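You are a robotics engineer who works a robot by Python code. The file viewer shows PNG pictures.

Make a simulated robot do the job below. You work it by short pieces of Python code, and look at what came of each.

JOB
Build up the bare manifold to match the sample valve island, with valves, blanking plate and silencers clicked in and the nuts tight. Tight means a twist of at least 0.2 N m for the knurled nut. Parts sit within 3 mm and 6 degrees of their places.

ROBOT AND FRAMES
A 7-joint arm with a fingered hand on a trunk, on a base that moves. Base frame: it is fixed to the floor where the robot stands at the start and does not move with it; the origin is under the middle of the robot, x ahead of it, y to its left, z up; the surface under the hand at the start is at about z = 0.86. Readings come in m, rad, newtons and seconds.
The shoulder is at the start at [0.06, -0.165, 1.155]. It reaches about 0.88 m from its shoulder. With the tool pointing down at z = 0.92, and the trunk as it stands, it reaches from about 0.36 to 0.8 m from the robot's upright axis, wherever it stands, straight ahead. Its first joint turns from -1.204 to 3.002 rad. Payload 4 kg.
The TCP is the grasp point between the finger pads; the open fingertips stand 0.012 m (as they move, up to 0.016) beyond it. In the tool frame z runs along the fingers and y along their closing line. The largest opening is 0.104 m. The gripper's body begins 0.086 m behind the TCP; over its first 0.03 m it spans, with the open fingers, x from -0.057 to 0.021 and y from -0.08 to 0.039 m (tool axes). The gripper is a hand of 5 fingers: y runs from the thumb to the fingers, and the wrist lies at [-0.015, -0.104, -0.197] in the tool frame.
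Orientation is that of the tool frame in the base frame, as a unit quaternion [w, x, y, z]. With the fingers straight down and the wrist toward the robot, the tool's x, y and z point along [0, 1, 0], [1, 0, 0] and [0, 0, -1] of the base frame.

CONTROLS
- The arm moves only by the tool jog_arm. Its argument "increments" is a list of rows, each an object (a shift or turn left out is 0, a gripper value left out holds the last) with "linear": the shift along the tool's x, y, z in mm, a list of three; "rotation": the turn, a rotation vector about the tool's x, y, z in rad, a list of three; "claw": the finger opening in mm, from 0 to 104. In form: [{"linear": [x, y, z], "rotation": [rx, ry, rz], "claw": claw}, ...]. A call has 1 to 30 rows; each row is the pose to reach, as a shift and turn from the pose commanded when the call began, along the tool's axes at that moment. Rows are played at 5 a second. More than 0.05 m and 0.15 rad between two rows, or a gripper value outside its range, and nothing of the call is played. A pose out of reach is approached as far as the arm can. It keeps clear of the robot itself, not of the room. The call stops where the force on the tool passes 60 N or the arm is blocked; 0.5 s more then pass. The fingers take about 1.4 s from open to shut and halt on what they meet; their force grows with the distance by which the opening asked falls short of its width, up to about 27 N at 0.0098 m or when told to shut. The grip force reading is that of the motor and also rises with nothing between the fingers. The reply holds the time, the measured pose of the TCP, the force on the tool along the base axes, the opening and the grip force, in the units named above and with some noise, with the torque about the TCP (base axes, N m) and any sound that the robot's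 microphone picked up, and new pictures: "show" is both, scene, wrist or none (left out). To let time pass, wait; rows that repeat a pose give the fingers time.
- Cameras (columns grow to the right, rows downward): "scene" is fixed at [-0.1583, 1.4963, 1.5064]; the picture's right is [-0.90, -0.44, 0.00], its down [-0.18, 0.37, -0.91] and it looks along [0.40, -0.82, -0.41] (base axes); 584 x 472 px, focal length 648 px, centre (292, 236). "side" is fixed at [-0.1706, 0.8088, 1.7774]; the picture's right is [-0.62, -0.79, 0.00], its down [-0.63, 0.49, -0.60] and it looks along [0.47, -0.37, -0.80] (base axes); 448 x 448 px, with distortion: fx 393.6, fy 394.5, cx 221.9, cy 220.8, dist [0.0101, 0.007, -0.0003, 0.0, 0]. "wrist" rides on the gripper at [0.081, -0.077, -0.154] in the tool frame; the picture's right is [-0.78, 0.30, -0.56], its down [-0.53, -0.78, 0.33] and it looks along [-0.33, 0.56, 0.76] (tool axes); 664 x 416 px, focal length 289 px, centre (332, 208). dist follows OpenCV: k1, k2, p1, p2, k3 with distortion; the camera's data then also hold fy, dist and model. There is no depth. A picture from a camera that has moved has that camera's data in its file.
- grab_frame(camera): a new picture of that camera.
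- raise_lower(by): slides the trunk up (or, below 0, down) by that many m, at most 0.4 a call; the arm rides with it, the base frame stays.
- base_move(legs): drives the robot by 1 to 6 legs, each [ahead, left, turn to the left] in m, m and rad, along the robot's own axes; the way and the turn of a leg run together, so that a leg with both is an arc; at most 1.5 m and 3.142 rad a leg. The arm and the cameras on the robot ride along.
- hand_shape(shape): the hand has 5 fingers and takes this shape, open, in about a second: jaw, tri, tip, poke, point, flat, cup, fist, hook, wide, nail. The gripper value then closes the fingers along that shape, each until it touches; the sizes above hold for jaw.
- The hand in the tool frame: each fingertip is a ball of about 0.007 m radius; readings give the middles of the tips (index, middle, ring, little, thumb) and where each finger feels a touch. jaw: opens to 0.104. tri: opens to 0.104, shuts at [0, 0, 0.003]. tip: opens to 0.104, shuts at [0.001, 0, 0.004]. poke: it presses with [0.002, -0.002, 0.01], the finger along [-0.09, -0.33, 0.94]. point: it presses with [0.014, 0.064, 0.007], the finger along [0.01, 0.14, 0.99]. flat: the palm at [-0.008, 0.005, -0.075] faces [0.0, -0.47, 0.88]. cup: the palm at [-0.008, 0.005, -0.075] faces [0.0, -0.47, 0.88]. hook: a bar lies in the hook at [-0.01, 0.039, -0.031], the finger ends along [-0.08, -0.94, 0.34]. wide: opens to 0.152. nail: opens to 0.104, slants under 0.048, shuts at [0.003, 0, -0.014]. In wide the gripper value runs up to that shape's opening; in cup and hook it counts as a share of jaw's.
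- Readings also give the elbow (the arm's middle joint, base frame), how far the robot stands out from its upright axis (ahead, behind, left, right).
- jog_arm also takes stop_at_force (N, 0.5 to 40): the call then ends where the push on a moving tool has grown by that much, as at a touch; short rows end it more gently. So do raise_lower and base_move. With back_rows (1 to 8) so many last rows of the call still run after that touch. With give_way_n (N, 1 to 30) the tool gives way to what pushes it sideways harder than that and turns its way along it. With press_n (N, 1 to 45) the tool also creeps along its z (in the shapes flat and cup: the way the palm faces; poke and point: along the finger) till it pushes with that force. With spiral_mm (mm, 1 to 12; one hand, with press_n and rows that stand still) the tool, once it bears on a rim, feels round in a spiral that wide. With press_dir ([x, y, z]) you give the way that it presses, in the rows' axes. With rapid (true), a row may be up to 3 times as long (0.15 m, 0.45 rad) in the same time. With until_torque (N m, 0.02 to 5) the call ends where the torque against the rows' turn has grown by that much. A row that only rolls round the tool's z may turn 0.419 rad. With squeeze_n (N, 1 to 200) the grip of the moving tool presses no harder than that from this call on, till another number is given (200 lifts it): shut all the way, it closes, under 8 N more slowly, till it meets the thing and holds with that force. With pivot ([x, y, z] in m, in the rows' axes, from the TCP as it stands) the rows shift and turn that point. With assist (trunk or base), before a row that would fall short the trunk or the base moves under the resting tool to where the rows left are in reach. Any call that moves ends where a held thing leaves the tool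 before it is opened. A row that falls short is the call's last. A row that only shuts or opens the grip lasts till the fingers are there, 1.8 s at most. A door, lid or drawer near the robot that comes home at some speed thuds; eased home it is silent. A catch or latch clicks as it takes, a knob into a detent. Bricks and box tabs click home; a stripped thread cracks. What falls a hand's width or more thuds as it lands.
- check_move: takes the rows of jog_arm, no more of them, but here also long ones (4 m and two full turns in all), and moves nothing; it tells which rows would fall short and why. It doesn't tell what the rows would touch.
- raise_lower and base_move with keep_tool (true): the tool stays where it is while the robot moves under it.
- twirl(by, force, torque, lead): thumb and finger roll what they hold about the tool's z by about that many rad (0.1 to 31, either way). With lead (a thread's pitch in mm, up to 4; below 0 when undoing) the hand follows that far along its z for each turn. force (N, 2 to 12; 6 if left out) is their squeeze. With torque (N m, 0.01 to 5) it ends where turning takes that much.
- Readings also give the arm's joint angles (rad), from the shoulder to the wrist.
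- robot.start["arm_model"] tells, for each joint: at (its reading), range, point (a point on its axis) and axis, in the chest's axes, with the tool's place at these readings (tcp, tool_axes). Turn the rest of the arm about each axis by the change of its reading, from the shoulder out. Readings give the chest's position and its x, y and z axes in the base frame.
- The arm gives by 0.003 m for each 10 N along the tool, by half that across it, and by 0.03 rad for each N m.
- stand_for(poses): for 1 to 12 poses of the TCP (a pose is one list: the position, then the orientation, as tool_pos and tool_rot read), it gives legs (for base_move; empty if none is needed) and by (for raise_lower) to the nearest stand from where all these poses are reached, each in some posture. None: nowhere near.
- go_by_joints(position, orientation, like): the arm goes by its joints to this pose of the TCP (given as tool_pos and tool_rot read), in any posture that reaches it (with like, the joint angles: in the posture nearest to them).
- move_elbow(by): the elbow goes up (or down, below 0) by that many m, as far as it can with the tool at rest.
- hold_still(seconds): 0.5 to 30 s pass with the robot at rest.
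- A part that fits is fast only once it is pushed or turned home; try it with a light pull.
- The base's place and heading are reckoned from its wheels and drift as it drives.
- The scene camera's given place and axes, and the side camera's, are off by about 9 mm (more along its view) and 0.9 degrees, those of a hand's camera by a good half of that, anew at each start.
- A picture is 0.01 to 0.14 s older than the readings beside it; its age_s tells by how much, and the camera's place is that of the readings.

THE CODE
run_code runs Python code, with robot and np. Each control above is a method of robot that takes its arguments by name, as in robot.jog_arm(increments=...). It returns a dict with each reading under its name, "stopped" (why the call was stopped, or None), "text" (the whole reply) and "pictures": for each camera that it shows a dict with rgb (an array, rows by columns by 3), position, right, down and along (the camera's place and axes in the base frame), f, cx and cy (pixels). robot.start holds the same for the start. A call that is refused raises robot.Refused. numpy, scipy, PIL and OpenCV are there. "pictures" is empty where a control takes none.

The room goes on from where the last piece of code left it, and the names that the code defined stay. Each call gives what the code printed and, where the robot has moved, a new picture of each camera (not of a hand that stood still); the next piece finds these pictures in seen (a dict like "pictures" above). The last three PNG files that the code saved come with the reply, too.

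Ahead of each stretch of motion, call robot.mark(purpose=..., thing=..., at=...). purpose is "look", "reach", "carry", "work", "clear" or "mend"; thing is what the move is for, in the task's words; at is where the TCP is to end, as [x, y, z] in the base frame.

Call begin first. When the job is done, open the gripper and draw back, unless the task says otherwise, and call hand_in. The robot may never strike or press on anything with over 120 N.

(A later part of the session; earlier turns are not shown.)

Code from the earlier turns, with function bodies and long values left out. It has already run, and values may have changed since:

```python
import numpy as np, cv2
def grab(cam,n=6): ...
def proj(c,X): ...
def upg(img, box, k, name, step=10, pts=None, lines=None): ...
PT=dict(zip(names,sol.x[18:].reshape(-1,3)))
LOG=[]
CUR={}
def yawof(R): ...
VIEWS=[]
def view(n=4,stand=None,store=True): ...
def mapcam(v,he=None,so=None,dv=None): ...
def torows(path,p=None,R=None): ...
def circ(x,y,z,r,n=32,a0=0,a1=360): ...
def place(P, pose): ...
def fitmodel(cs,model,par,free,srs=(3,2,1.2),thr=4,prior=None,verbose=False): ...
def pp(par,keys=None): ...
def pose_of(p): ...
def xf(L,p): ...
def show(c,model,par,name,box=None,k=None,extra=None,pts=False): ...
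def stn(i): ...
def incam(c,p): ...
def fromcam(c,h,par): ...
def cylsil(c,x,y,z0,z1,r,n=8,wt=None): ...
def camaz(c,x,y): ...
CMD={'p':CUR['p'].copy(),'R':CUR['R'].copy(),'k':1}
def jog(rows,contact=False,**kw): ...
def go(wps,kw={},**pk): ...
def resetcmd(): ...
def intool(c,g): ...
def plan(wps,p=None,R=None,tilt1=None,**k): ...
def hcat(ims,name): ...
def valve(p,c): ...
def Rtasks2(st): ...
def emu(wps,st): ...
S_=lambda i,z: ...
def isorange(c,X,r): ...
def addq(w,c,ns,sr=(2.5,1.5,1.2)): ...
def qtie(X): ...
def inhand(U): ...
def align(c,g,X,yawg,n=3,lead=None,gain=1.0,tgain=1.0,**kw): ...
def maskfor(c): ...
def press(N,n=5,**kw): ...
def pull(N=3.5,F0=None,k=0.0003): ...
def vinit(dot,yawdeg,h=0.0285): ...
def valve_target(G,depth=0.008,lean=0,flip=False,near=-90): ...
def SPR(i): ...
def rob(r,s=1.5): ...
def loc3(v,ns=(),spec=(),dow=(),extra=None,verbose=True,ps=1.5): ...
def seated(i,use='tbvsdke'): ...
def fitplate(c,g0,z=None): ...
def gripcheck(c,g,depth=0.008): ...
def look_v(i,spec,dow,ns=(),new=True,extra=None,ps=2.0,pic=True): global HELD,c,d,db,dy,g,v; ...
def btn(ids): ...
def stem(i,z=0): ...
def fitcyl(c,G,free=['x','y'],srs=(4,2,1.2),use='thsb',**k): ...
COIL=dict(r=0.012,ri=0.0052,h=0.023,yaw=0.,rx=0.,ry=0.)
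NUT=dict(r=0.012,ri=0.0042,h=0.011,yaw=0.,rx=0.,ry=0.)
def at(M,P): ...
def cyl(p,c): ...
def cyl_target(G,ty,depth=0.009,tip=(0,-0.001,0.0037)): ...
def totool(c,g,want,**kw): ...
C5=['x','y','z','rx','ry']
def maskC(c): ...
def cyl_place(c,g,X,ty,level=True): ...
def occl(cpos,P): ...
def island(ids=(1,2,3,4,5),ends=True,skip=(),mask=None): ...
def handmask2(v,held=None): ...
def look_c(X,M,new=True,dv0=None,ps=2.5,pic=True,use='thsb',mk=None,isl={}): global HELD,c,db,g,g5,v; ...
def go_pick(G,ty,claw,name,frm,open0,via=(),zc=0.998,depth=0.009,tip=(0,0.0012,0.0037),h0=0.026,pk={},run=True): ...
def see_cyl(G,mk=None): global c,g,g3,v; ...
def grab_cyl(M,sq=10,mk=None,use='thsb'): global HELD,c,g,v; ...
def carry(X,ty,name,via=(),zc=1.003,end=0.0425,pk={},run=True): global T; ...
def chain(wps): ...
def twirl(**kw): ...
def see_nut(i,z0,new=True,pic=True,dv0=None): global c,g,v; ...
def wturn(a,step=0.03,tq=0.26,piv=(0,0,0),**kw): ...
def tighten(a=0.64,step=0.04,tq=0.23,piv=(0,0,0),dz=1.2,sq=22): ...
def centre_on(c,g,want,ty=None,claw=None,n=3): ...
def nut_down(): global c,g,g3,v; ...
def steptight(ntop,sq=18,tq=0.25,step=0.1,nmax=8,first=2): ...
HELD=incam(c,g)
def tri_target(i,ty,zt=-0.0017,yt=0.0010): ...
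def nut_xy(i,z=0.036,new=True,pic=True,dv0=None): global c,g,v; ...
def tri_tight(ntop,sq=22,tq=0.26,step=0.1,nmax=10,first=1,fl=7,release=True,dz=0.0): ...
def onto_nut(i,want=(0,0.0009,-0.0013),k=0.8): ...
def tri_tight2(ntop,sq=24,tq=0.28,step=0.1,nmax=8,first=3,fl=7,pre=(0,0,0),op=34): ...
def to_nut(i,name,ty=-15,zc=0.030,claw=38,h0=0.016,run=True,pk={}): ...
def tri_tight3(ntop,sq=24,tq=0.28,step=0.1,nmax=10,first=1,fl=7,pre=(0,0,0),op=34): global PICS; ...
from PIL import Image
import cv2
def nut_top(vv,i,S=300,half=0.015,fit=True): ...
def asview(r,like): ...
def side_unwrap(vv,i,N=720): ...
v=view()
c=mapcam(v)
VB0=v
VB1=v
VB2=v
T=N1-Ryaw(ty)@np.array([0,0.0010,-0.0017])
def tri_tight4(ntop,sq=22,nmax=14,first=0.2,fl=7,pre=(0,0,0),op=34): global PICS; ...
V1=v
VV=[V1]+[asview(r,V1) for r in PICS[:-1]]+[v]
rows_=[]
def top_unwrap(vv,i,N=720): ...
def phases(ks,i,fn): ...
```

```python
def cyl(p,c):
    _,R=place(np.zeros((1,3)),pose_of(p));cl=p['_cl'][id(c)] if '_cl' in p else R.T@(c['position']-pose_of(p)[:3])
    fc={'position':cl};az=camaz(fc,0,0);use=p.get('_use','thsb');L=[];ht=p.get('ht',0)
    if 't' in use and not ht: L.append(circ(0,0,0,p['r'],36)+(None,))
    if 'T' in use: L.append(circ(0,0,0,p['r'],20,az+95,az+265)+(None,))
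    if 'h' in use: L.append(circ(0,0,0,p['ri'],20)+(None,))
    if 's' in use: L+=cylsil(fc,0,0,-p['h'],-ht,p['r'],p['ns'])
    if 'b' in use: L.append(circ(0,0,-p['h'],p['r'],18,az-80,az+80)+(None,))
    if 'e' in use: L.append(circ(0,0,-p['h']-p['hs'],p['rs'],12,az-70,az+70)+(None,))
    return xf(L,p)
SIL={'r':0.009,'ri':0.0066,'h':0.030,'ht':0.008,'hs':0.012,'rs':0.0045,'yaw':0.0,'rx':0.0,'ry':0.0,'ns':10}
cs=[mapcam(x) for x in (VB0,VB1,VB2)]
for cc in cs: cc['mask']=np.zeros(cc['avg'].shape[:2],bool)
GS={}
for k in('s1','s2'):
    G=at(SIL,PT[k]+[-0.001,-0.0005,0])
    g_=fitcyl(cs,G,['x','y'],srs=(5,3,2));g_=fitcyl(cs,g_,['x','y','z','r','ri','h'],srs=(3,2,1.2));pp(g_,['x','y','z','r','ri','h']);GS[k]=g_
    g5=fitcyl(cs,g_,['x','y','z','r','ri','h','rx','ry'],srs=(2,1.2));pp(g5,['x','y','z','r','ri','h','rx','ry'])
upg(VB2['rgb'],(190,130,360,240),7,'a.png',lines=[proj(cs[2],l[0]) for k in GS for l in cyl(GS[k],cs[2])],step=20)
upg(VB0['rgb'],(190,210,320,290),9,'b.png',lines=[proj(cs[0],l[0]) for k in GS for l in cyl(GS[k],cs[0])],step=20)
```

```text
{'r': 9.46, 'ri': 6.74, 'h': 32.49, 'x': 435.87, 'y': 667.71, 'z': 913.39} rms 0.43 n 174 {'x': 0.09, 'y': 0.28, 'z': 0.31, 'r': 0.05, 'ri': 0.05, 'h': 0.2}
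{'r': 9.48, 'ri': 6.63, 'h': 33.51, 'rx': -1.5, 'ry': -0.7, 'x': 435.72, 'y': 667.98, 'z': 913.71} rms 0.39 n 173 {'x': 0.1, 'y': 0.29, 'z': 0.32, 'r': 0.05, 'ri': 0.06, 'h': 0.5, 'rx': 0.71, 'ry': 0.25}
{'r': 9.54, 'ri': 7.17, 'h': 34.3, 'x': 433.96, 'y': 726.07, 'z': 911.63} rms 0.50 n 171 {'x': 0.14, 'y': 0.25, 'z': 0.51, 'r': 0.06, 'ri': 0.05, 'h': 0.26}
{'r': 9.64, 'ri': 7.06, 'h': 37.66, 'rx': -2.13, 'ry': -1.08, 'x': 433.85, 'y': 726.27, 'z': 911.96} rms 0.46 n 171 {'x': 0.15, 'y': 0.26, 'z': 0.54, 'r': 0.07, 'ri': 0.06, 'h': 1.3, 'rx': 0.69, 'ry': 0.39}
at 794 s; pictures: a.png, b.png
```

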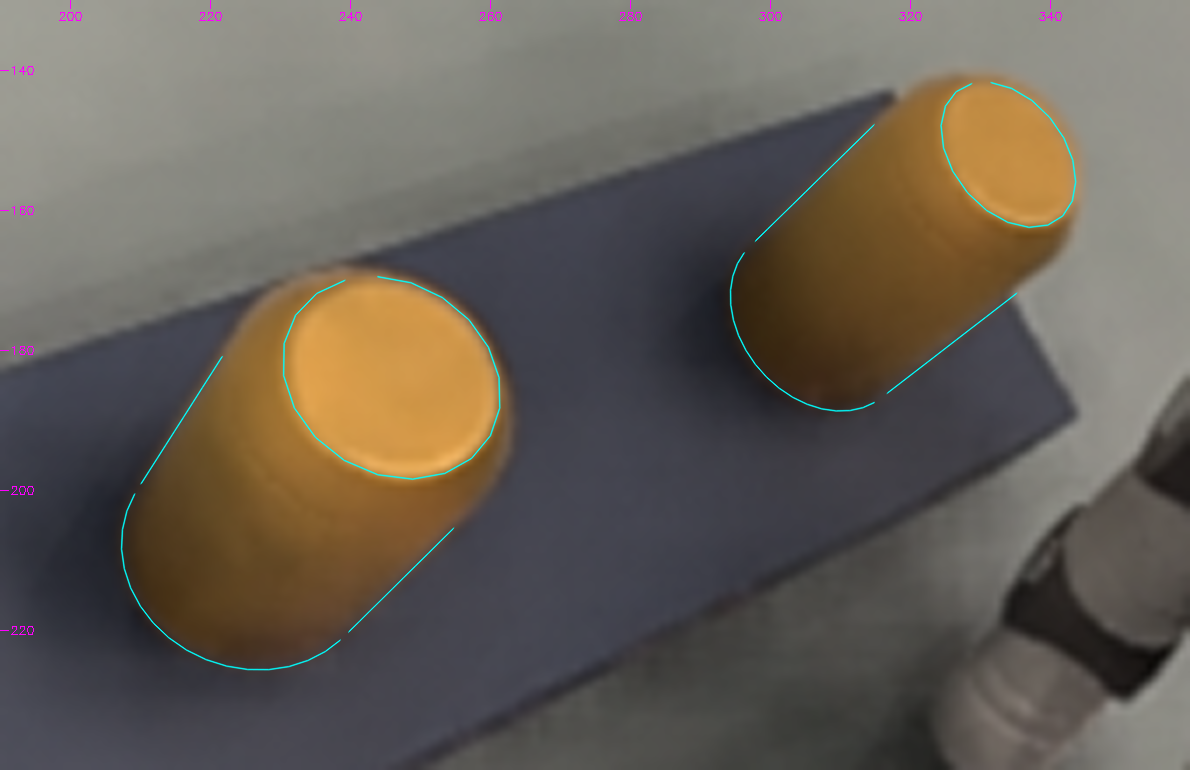

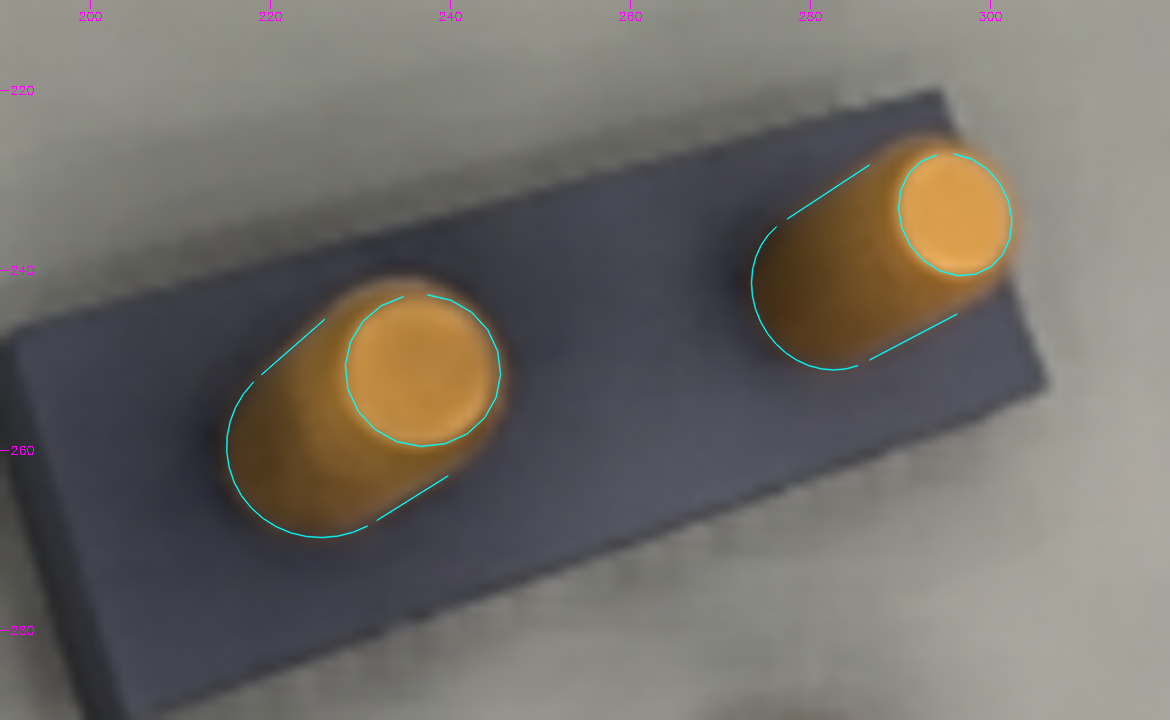

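```python
SIL.update(r=0.0094,ri=0.0068,h=0.032,ht=0.008)
G1=at(SIL,[0.4357,0.6677,0.913]);G2=at(SIL,[0.4338,0.7268,0.913])
print(chain([(CUR['p']+[0,0,0.03],-52),((0.436,0.672,0.97),-120),((0.436,0.672,0.904),-120),((0.436,0.672,0.95),-120),((0.39,0.47,0.96),-160),((0.3865,0.4675,0.918),-160)]))
go_pick(G1,-120,34,"","",None,zc=0.995,depth=0.012,tip=(0,0.0012,0.0037),h0=0.026,run=False)
```

```text
every row is in reach
14 every row is in reach
[0.399 0.419 0.976] -50.6
[0.402 0.436 0.994] -53.9
[0.405 0.46  0.993] -60.8
[0.409 0.485 0.992] -67.7
[0.412 0.509 0.99 ] -74.7
[0.416 0.534 0.988] -81.6
[0.419 0.558 0.987] -88.5
[0.423 0.582 0.985] -95.5
[0.426 0.607 0.983] -102.4
[0.43  0.631 0.982] -109.3
[0.433 0.656 0.98 ] -116.3
[0.436 0.672 0.955] -119.7
[0.436 0.673 0.937] -120.0
[0.436 0.673 0.931] -120.0
at 794 s; pictures: scene, wrist, side
```

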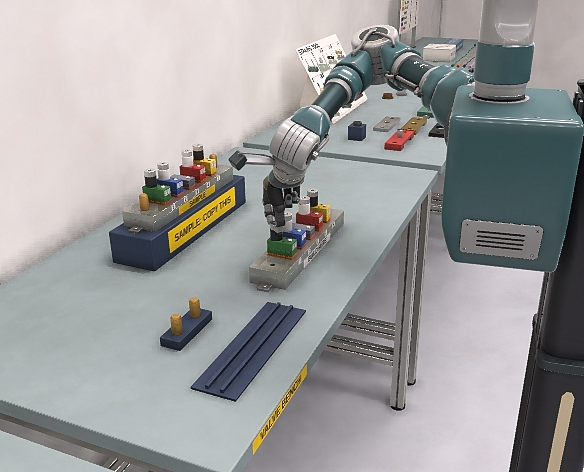

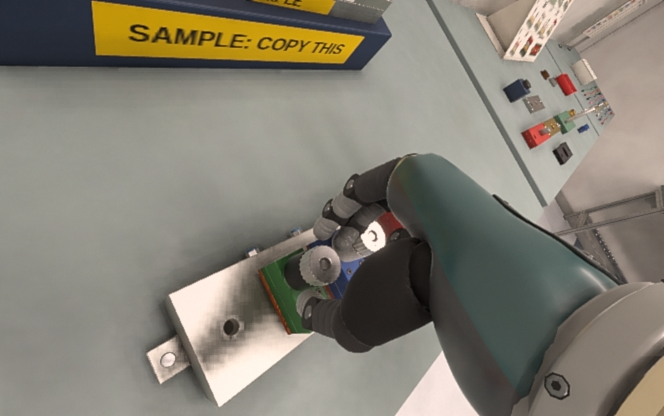

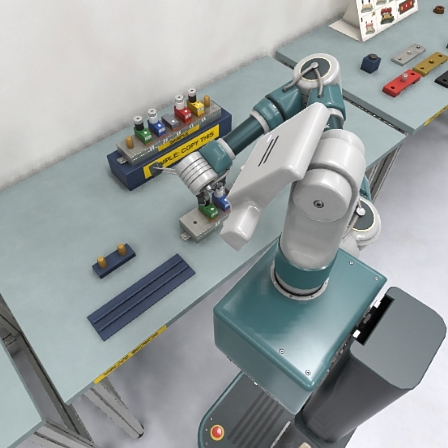

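```python
r=go_pick(G1,-120,34,"brass silencer (nearer one in the rack)","knurled nut on the green valve",None,zc=0.997,depth=0.012,tip=(0,0.0012,0.0037),h0=0.026,pk=dict(acc=0.010))
if r: see_cyl(G1)
```

```text
16 every row is in reach
t797.8 p [0.4363 0.6749 0.932 ] yaw -120.3 tilt [0.17 0.19] F [-0.9, -0.3, 0.7] T [0.0, 0.05, -0.02] w 0.0354 g 0.1 q [ 1.55 -0.03 -1.87  0.98 -1.33  1.94  0.14]  {'turn': [2.793, -3.142]}
   err mm [0.4 1.6 1.3]
{'x': 436.77, 'y': 666.92, 'z': 913.0} rms 0.42 n 56 {'x': 0.09, 'y': 0.06}
{'x': 439.89, 'y': 667.78, 'z': 919.96} rms 0.23 n 56 {'x': 0.36, 'y': 0.12, 'z': 0.72}
[[0.0076, 0.0242, 0.0047], [-0.0099, 0.0246, 0.0041], [-0.0257, -0.007, -0.0548], [-0.0368, -0.0086, -0.0605], [-0.0003, -0.0248, 0.0036]]
in tool [ 2.6  2.9 20.7] [ 4.9  0.6 13.8]
at 798 s; pictures: scene, wrist, side, a.png
```

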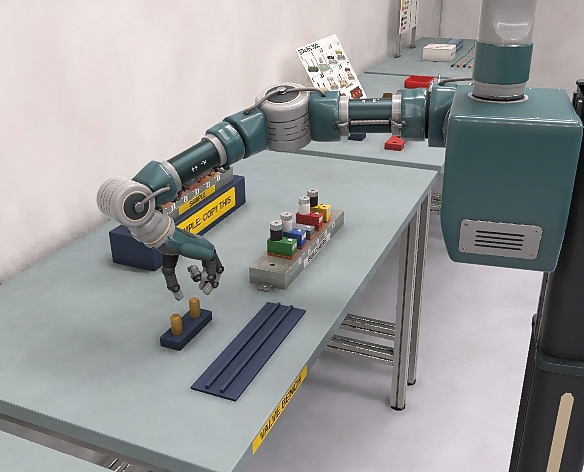

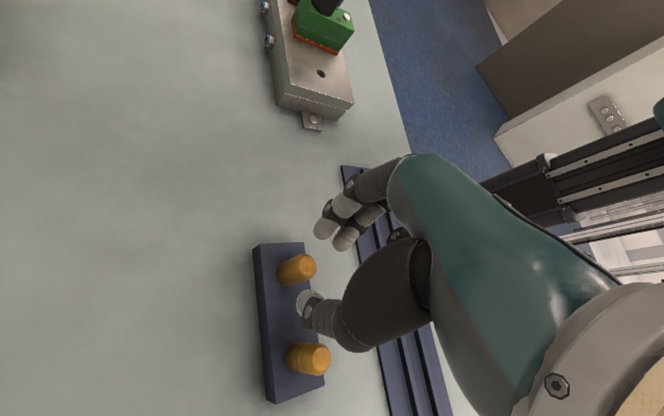

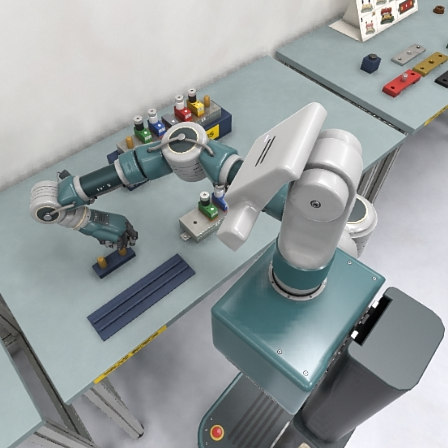

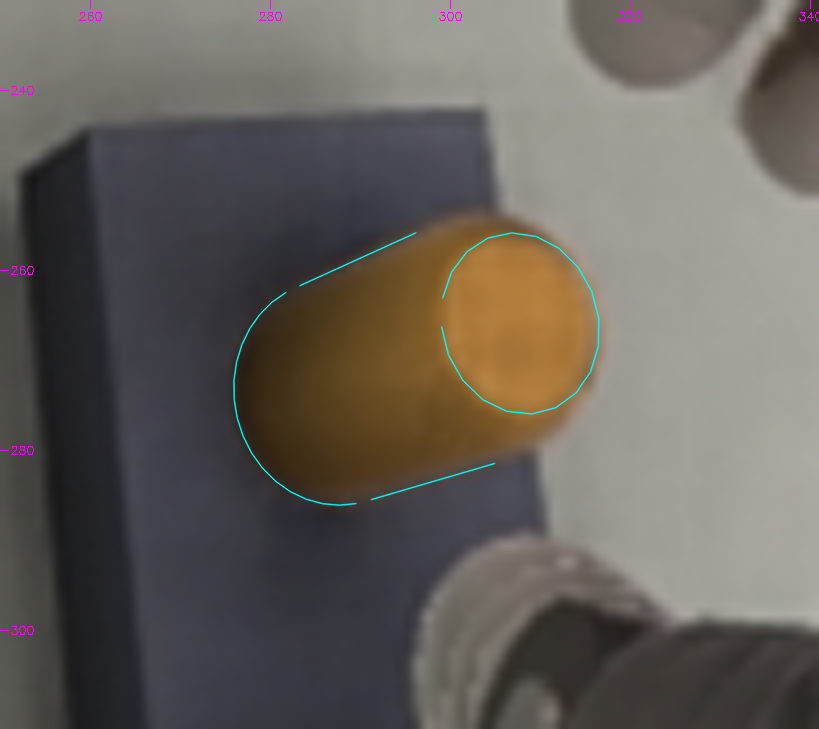

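```python
VS1=v
cs2=cs+[c]
for k,G in (('s1',G1),('s2',G2)):
    g_=fitcyl(cs2,G,['x','y','z'],srs=(4,3,2));g_=fitcyl(cs2,g_,['x','y','z','r','ri','h'],srs=(3,2,1.2));pp(g_,['x','y','z','r','ri','h'])
    g_=fitcyl(c,dict(g_,z=0.913),['x','y','r','ri','h'],srs=(3,2,1.2));pp(g_,['x','y','z','r','ri','h']);print(np.round(intool(c,g_)[0]*1000,1))
    if k=='s1': ga=g_
    else: gb=g_
upg(c['rgb'],(240,230,350,400),6,'a.png',lines=[proj(c,l[0]) for q in(ga,gb) for l in cyl(q,c)],step=20)
```

```text
{'r': 9.6, 'ri': 6.79, 'h': 32.78, 'x': 436.12, 'y': 666.76, 'z': 912.5} rms 0.43 n 231 {'x': 0.04, 'y': 0.05, 'z': 0.09, 'r': 0.04, 'ri': 0.05, 'h': 0.16}
{'r': 9.7, 'ri': 7.18, 'h': 33.88, 'x': 435.75, 'y': 666.64, 'z': 913.0} rms 0.23 n 56 {'x': 0.12, 'y': 0.06, 'r': 0.06, 'ri': 0.1, 'h': 0.36}
[ 1.9  3.7 20.7]
{'r': 9.35, 'ri': 7.0, 'h': 33.47, 'x': 433.3, 'y': 727.24, 'z': 914.0} rms 0.58 n 203 {'x': 0.04, 'y': 0.06, 'z': 0.14, 'r': 0.04, 'ri': 0.04, 'h': 0.2}
{'r': 9.09, 'ri': 6.57, 'h': 33.14, 'x': 433.0, 'y': 727.66, 'z': 913.0} rms 0.28 n 32 {'x': 0.14, 'y': 0.23, 'r': 0.24, 'ri': 0.18, 'h': 0.64}
[-31.3 -47.7  21. ]
at 798 s; pictures: a.png
```

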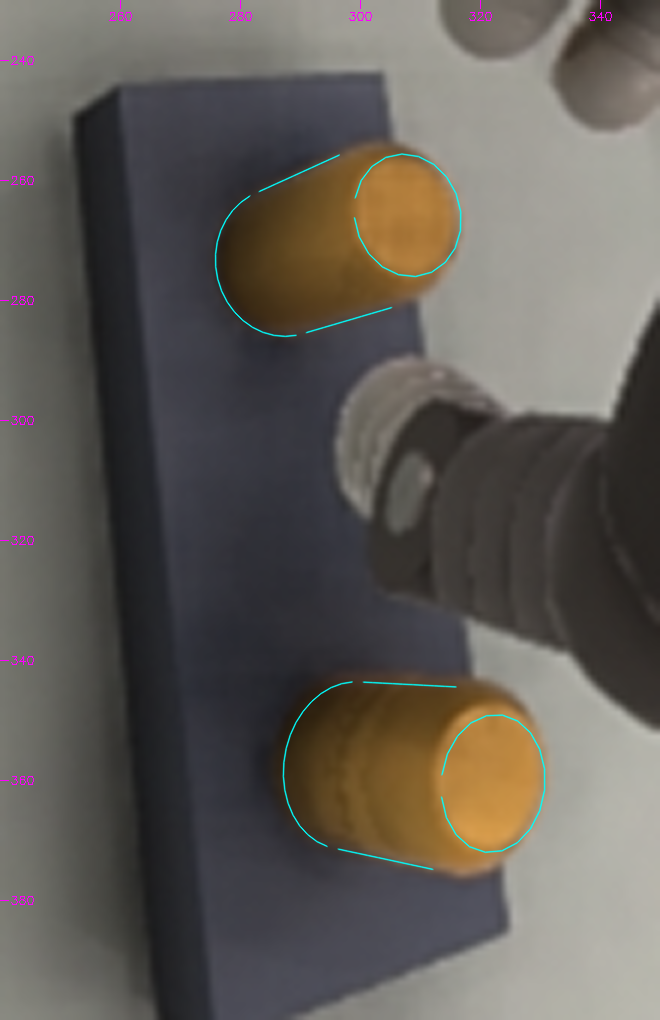

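```python
SIL.update(r=0.0097,ri=0.0071,h=0.0335,ht=0.008)
g=fitcyl(c,at(SIL,pose_of(ga)[:3]),['x','y'],srs=(2,1.2))
def maskS(c):
    m=np.zeros(c['avg'].shape[:2],np.uint8);cv2.fillPoly(m,[np.array([(293,330),(294,298),(300,288),(312,286),(327,295),(340,295),(347,270),(420,230),(420,370),(300,360)],np.int32)],1);return m>0
def sil_down(want=(0,0.0012,-0.0085),k=0.8):
    global v,c,g
    o=intool(c,g)[0];dp=CUR['R']@(o-np.array(want));R=CUR['R'];h=-dp[2]-0.0005
    zs=[0.003]+list(np.linspace(0.008,h-0.003,4))+[h-0.001,h]
    rows=[{'linear':[float(x) for x in R.T@[k*dp[0],k*dp[1],-z]*1000],'claw':32} for z in zs]
    r=jog(rows,stop_at_force=2);print(CUR['fingertips'])
    v=view();c=mapcam(v);c['mask']=maskS(c)
    g=fitcyl(c,g,['x','y'],srs=(5,3,2,1.2));pp(g,['x','y','z']);show(c,cyl,g,'a.png');print('in tool',np.round(intool(c,g)[0]*1000,1))
sil_down()
```

```text
t799.6 p [0.4365 0.672  0.9042] yaw -120.0 tilt [0.09 0.33] F [-0.2, -0.4, 1.0] T [0.0, 0.0, 0.01] w 0.0319 g 0.0 q [ 1.47 -0.03 -1.81  0.96 -1.44  1.95  0.13]  {'turn': [2.793, -3.142]}
[[0.009, 0.0224, 0.0033], [-0.0091, 0.0236, 0.0033], [-0.0257, -0.007, -0.0548], [-0.0354, -0.008, -0.0607], [-0.0002, -0.0237, 0.0031]]
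{'x': 435.41, 'y': 667.13, 'z': 913.0} rms 0.20 n 56 {'x': 0.08, 'y': 0.04}
in tool [-0.2  0.7 -8.8]
at 800 s; pictures: scene, wrist, side, a.png
```

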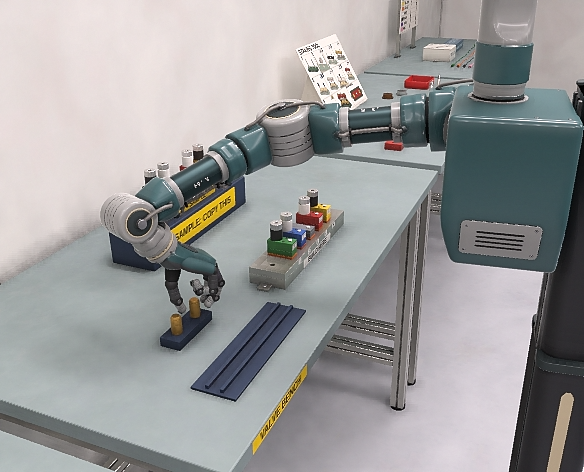

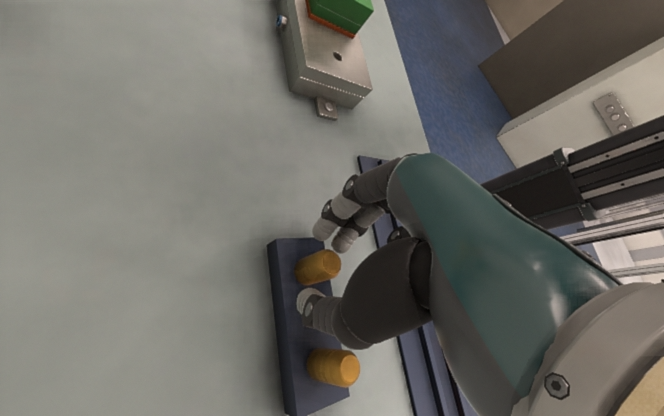

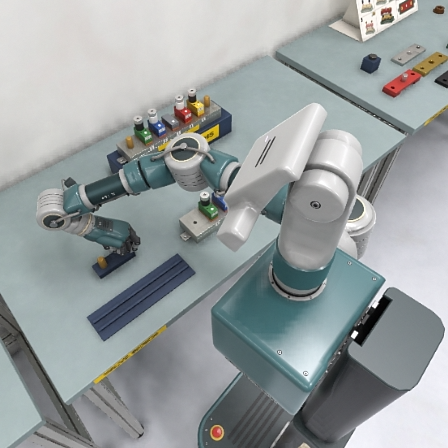

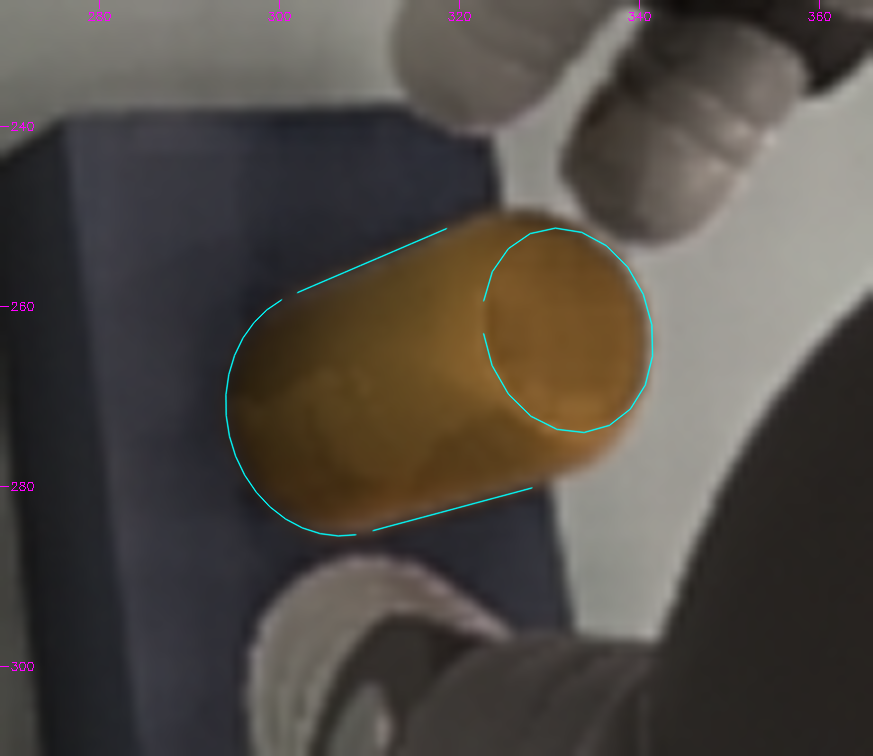

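```python
def maskS2(c):
    m=np.zeros(c['avg'].shape[:2],np.uint8);cv2.fillPoly(m,[np.array([(299,287),(301,276),(311,271),(323,274),(334,282),(347,280),(362,248),(420,230),(420,370),(298,340)],np.int32)],1);return m>0
VS2=v
grab_cyl(SIL,sq=12,mk=maskS2)
```

```text
t801.1 p [0.4366 0.6721 0.9047] yaw -120.1 tilt [0.2 0.3] F [-0.1, 0.3, 1.1] T [-0.01, 0.01, 0.0] w 0.009 g 9.0 q [ 1.47 -0.03 -1.81  0.96 -1.44  1.95  0.13]  {'mean force': [0.02, -0.16, 0.22], 'touch': [[0.0065, 0.0078, 0.0043], [-0.0062, 0.0069, 0.0052], None, None, [0.0006, -0.0092, 0.0037]], 'turn': [2.793, -3.142]}
   tips [[0.0093, 0.0118, 0.0043], [-0.0094, 0.0112, 0.0048], [-0.0247, -0.007, -0.0579], [-0.036, -0.0078, -0.064], [0.0003, -0.0152, 0.0029]]
{'x': 436.02, 'y': 667.81, 'z': 913.0} rms 0.42 n 40 {'x': 0.09, 'y': 0.07}
in tool [-0.  -0.1 -8.2]
{'rx': 0.03, 'ry': 1.17, 'x': 438.32, 'y': 668.33, 'z': 916.21} rms 0.23 n 40 {'x': 0.74, 'y': 0.18, 'z': 1.04, 'rx': 0.23, 'ry': 0.51}
at 801 s; pictures: scene, wrist, side, b.png
```

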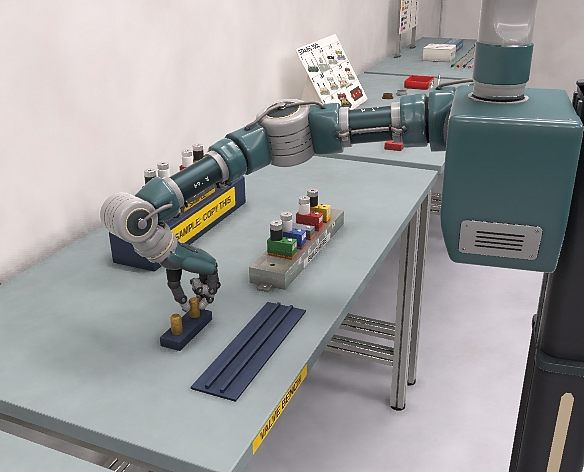

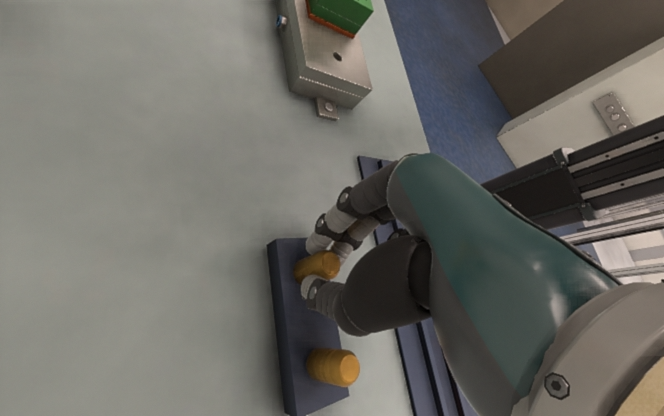

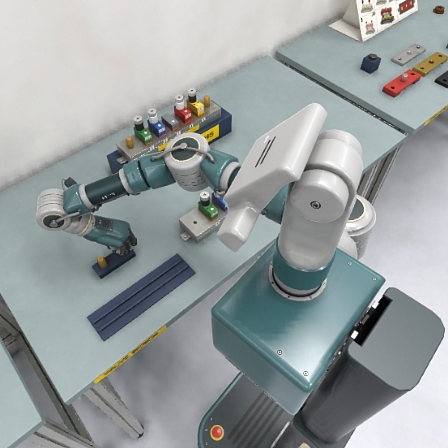

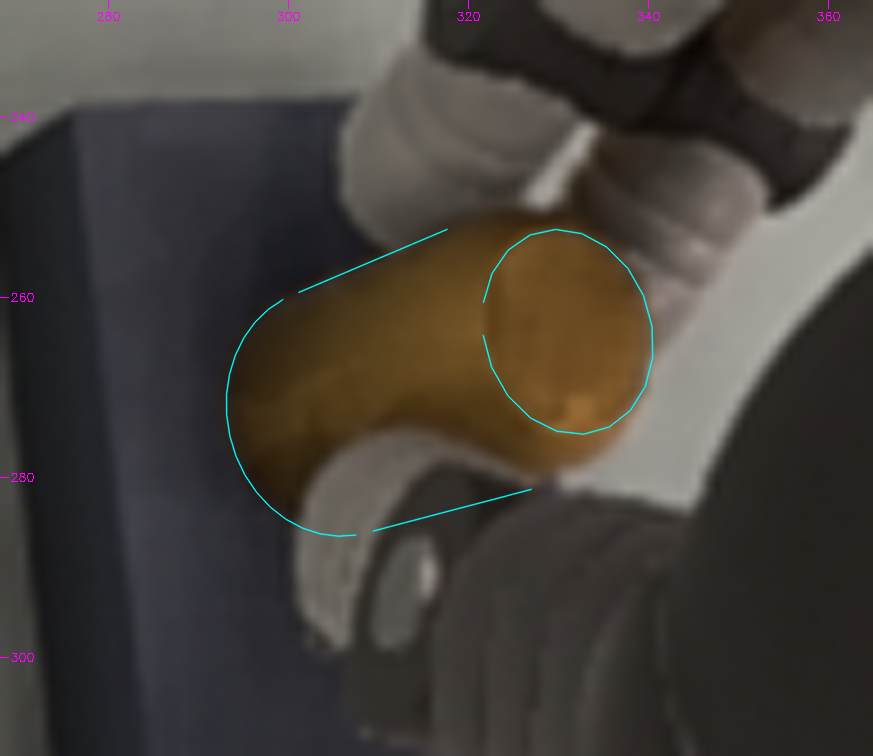

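```python
robot.mark(purpose="carry",thing="brass silencer to the left end hole",at=[0.3865,0.4675,0.92])
resetcmd();R=CUR['R']
r=jog([{'linear':[float(x) for x in R.T@[0,0,z]]} for z in (2,6,11,16,21,26)],stop_at_force=5)
v=view();c=mapcam(v);c['mask']=maskS2(c);g0=fromcam(c,HELD,SIL)
g=fitcyl(c,g0,['x','y'],srs=(3,2,1.2));print('in tool',np.round(intool(c,g0)[0]*1000,1),np.round(intool(c,g)[0]*1000,1),g['_rms'])
a=upg(c['rgb'],(255,235,355,315),8,None,step=20);b=upg(c['rgb'],(255,235,355,315),8,None,lines=[proj(c,l[0]) for l in cyl(dict(g,_use='hsbe'),c)],step=20);hcat([a,b],'a.png')
S_=grab('scene',4);upg(S_['rgb'],(140,250,240,370),8,'b.png',step=20)
```

```text
t802.7 p [0.4357 0.6722 0.9292] yaw -120.1 tilt [0.2 0.3] F [-0.5, 0.6, -0.6] T [-0.03, 0.01, -0.01] w 0.009 g 10.0 q [ 1.53 -0.02 -1.84  0.99 -1.37  1.96  0.14]  {'touch': [[0.0058, 0.0061, 0.0031], [-0.006, 0.0069, 0.0036], None, None, [0.0011, -0.0101, 0.0025]], 'turn': [2.793, -3.142]}
in tool [-0.  -0.1 -8.2] [ 0.4 -0.2 -8.2] 0.7011347257951679
at 803 s; pictures: scene, wrist, side, a.png, b.png
```

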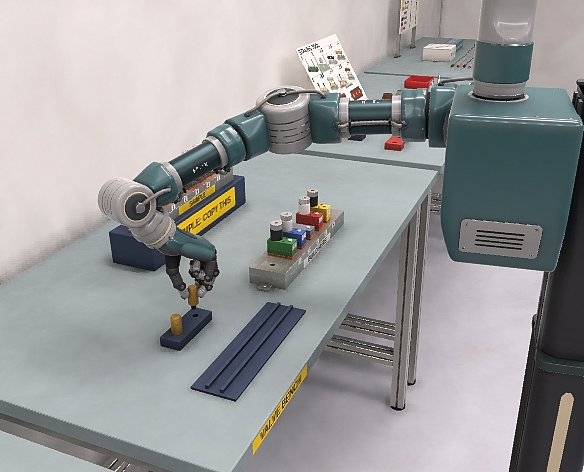

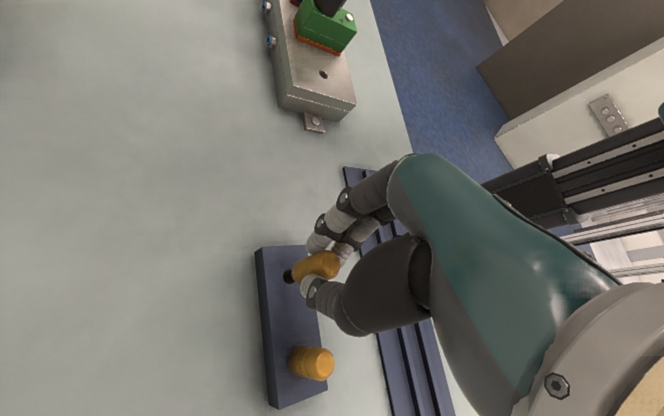

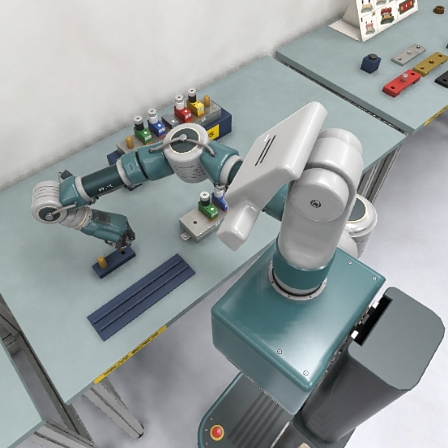

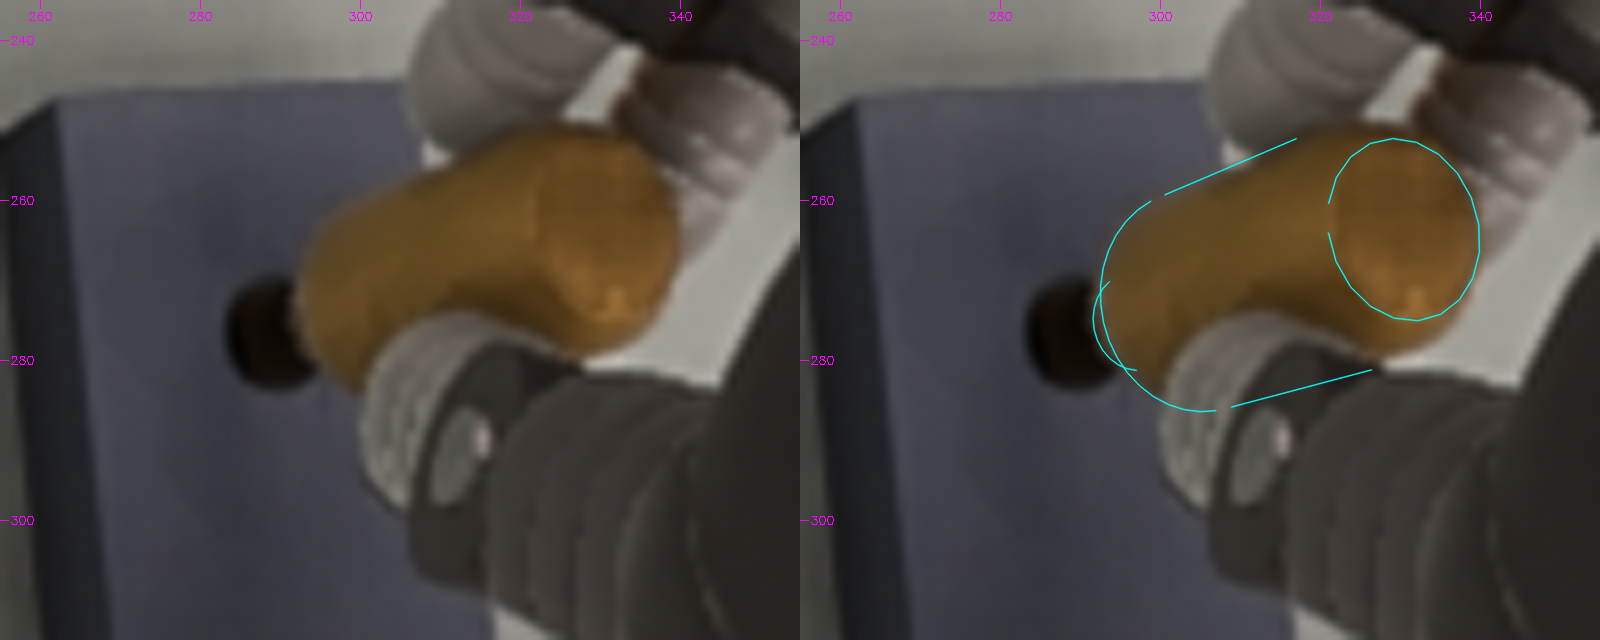

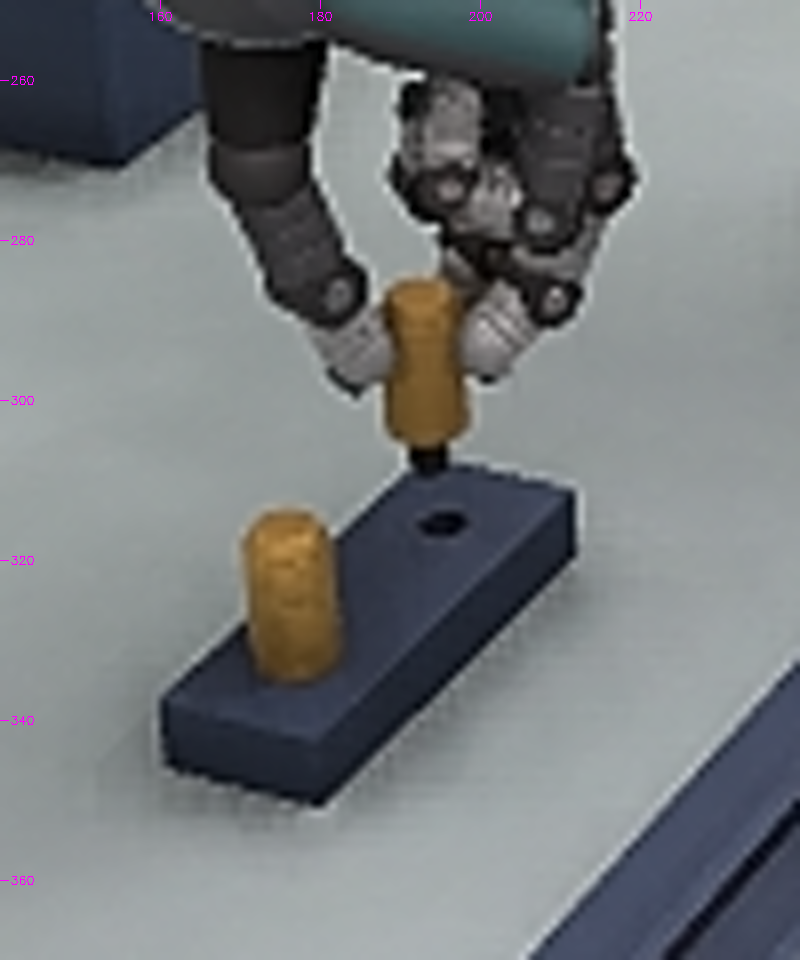

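```python
def carry_s(X,ty,name,mid,zc=0.956,pk={},run=True):
    global T
    T,tl=cyl_place(c,g,X,ty);p=CUR['p'].copy();y0=CUR['yaw'];resetcmd()
    wps=[(np.array(a),b,None) for a,b in mid]+[(np.r_[T[:2],max(zc,T[2]+0.008)],ty,None),(T,ty,None)]
    PK=dict(dict(tilt1=tl,acc=0.011),**pk)
    path=plan(wps,p=CMD['p'],R=CMD['R'],**PK);t=robot.check_move(increments=torows(path,CMD['p'],CMD['R']))['text'].split('\n')[0];print(len(path),t)
    if not run or 'every row' not in t:
        for w in path: print(np.round(w[0],3),round(w[3],1))
        return None
    robot.mark(purpose="carry",thing=name,at=[float(x) for x in T-[0,0,0.017]])
    return go(wps,**PK)
HELD=incam(c,g)
r=carry_s(PT['hL']+[0,0,0.051],-160,"brass silencer to the left end hole",[((0.430,0.645,0.955),-124),((0.392,0.50,0.957),-158)])
def look_s(X,new=True,dv0=None,box=(120,130,440,390)):
    """held silencer against the hole X"""
    global v,c,g,g5,db
    if new:
        if dv0 is None: dv0=v.get('dv',np.zeros(6))
        v=view()
    if dv0 is not None: v['dv']=np.array(dv0).copy()
    c=mapcam(v,dv=v.get('dv'));g0=fromcam(c,HELD,SIL)
    m=handmask2(v,[proj(c,l[0]) for l in cyl(dict(g0,_use='hsb'),c)])
    c=loc3(v,(),(),(),island(mask=m),ps=2.5);c['mask']=maskS2(c);g0=fromcam(c,HELD,SIL)
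    g=fitcyl(c,g0,['x','y','z'],srs=(3,2,1.2),prior={'z':(g0['z'],0.0003)});g5=fitcyl(c,g,C5,srs=(2,1.2),prior={'z':(g0['z'],0.0003),'rx':(g0['rx'],0.02),'ry':(g0['ry'],0.02)})
    for nm,q in(('pred',g0),('fit3',g),('fit5',g5)):
        P,R=place(np.array([[0,0,0],[0,0,-SIL['h']-SIL['hs']]]),pose_of(q));print('  ',nm,'top',np.round((P[0]-X)*1000,2),'tip',np.round((P[1]-X)*1000,2),'axis',np.round(np.degrees(R[:2,2]),1),'in tool',np.round(intool(c,q)[0]*1000,1),'rms %.2f'%q.get('_rms',0))
    upg(c['rgb'],box,4,'a.png',lines=[proj(c,P) for P in c['_L']]+[proj(c,l[0]) for l in cyl(dict(g5,_use='hsbe'),c)]+[proj(c,circ(*X,0.0052,24)[0])],step=20)
    a=upg(c['rgb'],(265,235,355,305),8,None,step=20);b=upg(c['rgb'],(265,235,355,305),8,None,lines=[proj(c,l[0]) for l in cyl(dict(g5,_use='hsbe'),c)]+[proj(c,circ(*X,0.0052,24)[0])],step=20);hcat([a,b],'b.png')
if r: look_s(PT['hL'],dv0=np.array([0.001,0.0005,-0.001,0,0,0]))
```

```text
11 every row is in reach
t805.2 p [0.3881 0.4682 0.9391] yaw -160.1 tilt [0.1  0.35] F [-0.5, 0.1, 0.6] T [0.0, 0.0, 0.02] w 0.0097 g 12.5 q [ 1.71  0.64 -2.05  1.58 -1.04  1.68  0.66]  {'touch': [[0.0059, 0.0073, 0.0042], [-0.0066, 0.0056, 0.0043], None, None, [-0.0004, -0.0104, 0.0037]], 'turn': [2.269, -3.665]}
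   err mm [ 2.   0.2 -0.3]
   loc [] pt rms 0.00 edges 471 med 0.31 dv [ 1.8  0.7 -0.2  1.1  8.2 -2. ]
   pred top [ 1.52  1.62 49.38] tip [1.01 1.91 3.89] axis [ 0.7 -0.4] in tool [ 0.4 -0.2 -8.2] rms 0.00
   fit3 top [ 2.48  1.84 51.45] tip [1.96 2.13 5.95] axis [ 0.7 -0.4] in tool [  0.5  -1.1 -10.3] rms 0.51
   fit5 top [ 0.99  2.22 49.33] tip [1.31 2.61 3.83] axis [-0.4 -0.5] in tool [-0.3  0.1 -8.2] rms 0.31
at 805 s; pictures: scene, wrist, side, a.png, b.png
```

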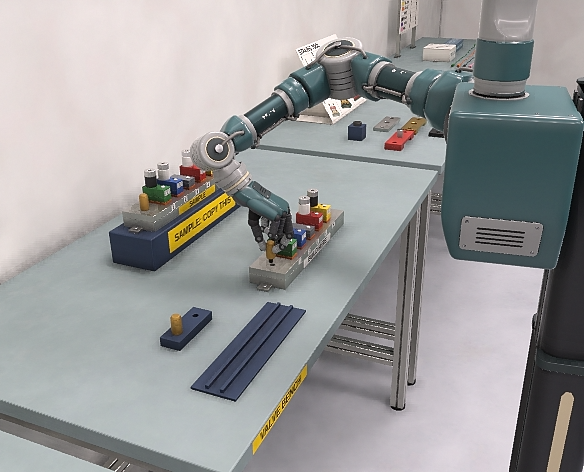

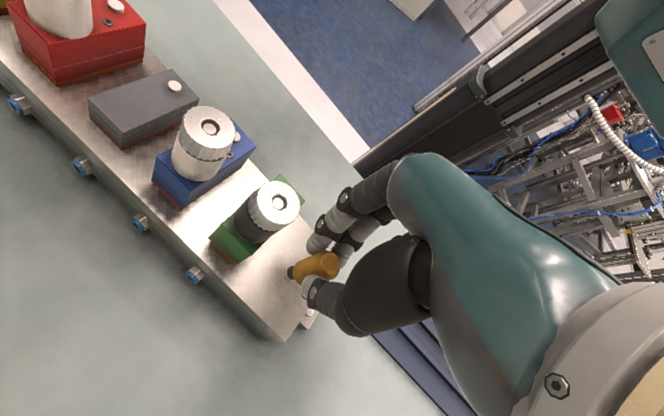

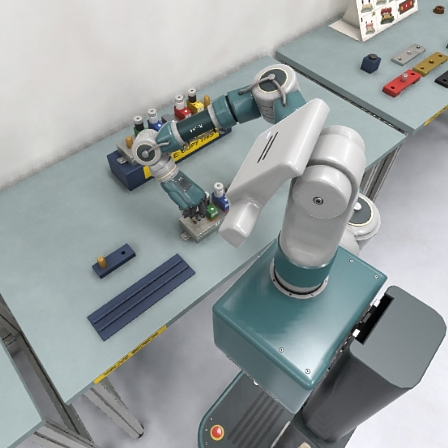

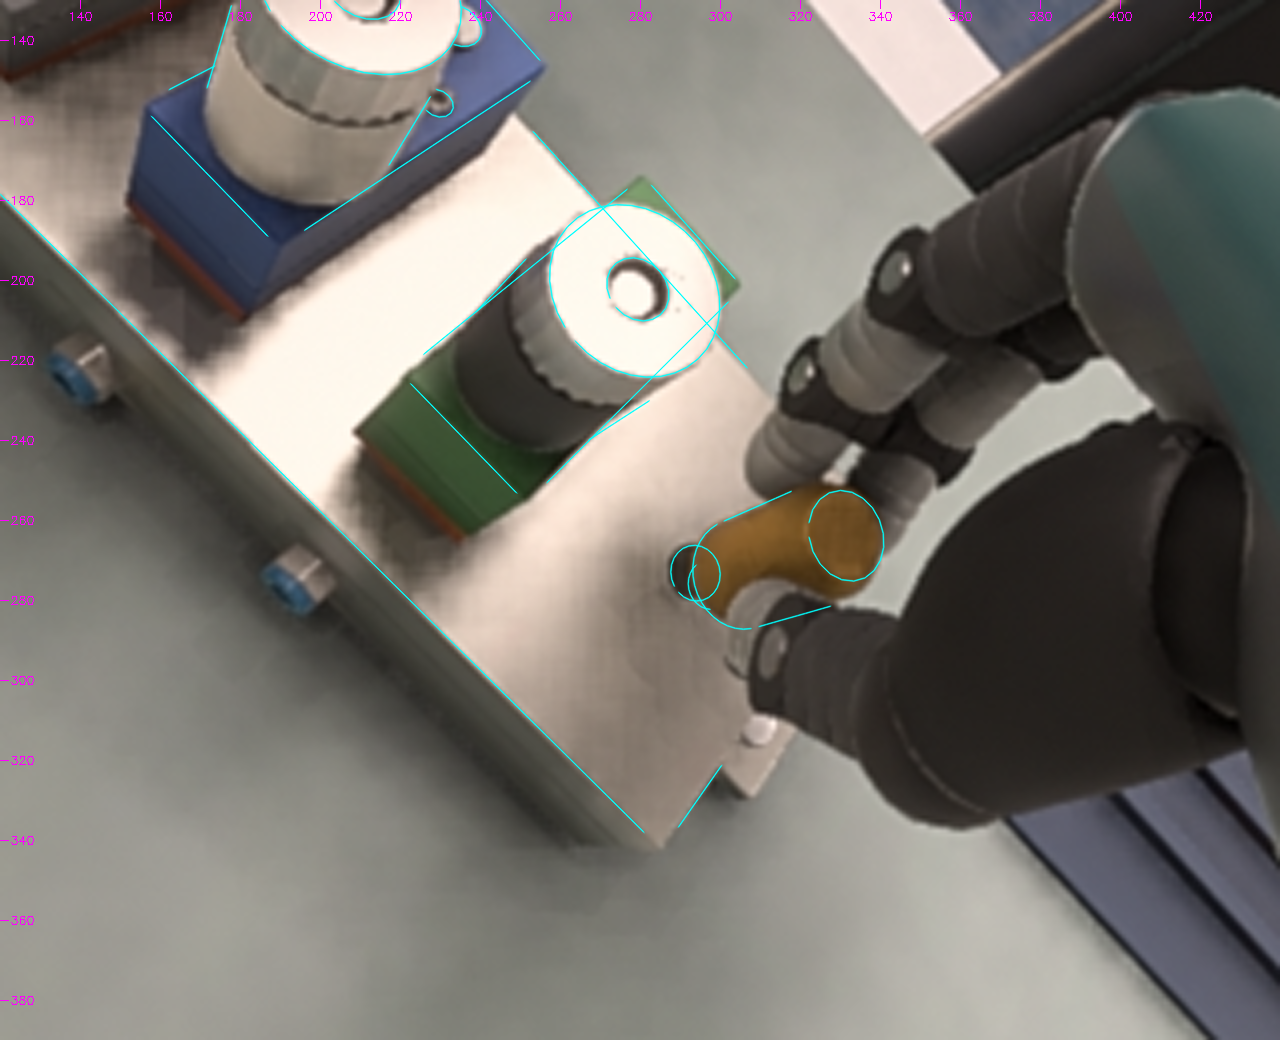

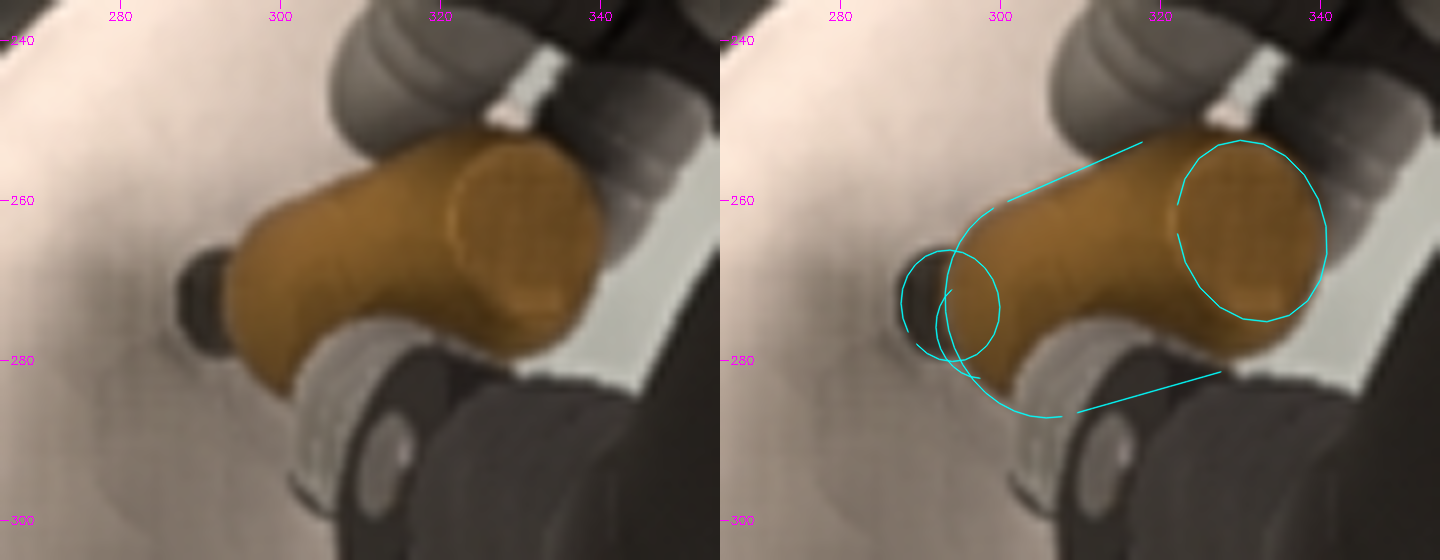

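```python
def check_heights(c,ids=(1,2,3,4,5)):
    cc=dict(c);cc['mask']=np.zeros(c['avg'].shape[:2],bool)
    for i in ids:
        u=proj(cc,(stn(i)+[0,0,0.03])[None])[0]
        if not(20<u[0]<640 and 20<u[1]<400): continue
        ex=island(ids=(i,),ends=False,skip=(i,))
        L=ex(cc);n0=len(island(ids=(),ends=False)(cc));L=L[n0:]
        def mdl(p,c_): return [(P+[p['x'],p['y'],p['z']],T_,w) for P,T_,w in L]
        a=fitmodel(cc,mdl,dict(x=0,y=0,z=0),['z'],srs=(3,2,1.2));b=fitmodel(cc,mdl,dict(x=0,y=0,z=0),['x','y','z'],srs=(3,2,1.2))
        s='st%d valve dz %.2f (n %d rms %.2f) free %s'%(i,a['z']*1000,a['_n'],a['_rms'],np.round([b[k]*1000 for k in 'xyz'],2))
        if i!=3:
            u=proj(cc,stem(i,0.036)[None])[0]
            if 25<u[0]<640 and 25<u[1]<390:
                q=fitcyl(cc,at(NUT,stem(i,0.036)),['z'],srs=(3,2,1.2),use='thb');s+=' | nut top %.2f rms %.2f'%((q['z']-stem(i)[2])*1000,q['_rms'])
        print(s)
check_heights(c)
upg(c['rgb'],(0,0,320,280),4,'a.png',lines=[proj(c,P) for P in c['_L']],step=20)
VHL=v
```

```text
st1 valve dz 0.46 (n 40 rms 0.31) free [-2.1   0.28 -4.4 ] | nut top 35.88 rms 0.39
st2 valve dz 0.39 (n 69 rms 0.58) free [-0.05 -0.59  0.24] | nut top 35.94 rms 0.24
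st3 valve dz 0.10 (n 84 rms 0.42) free [-1.5  -1.22 -2.2 ]
at 805 s; pictures: a.png
```

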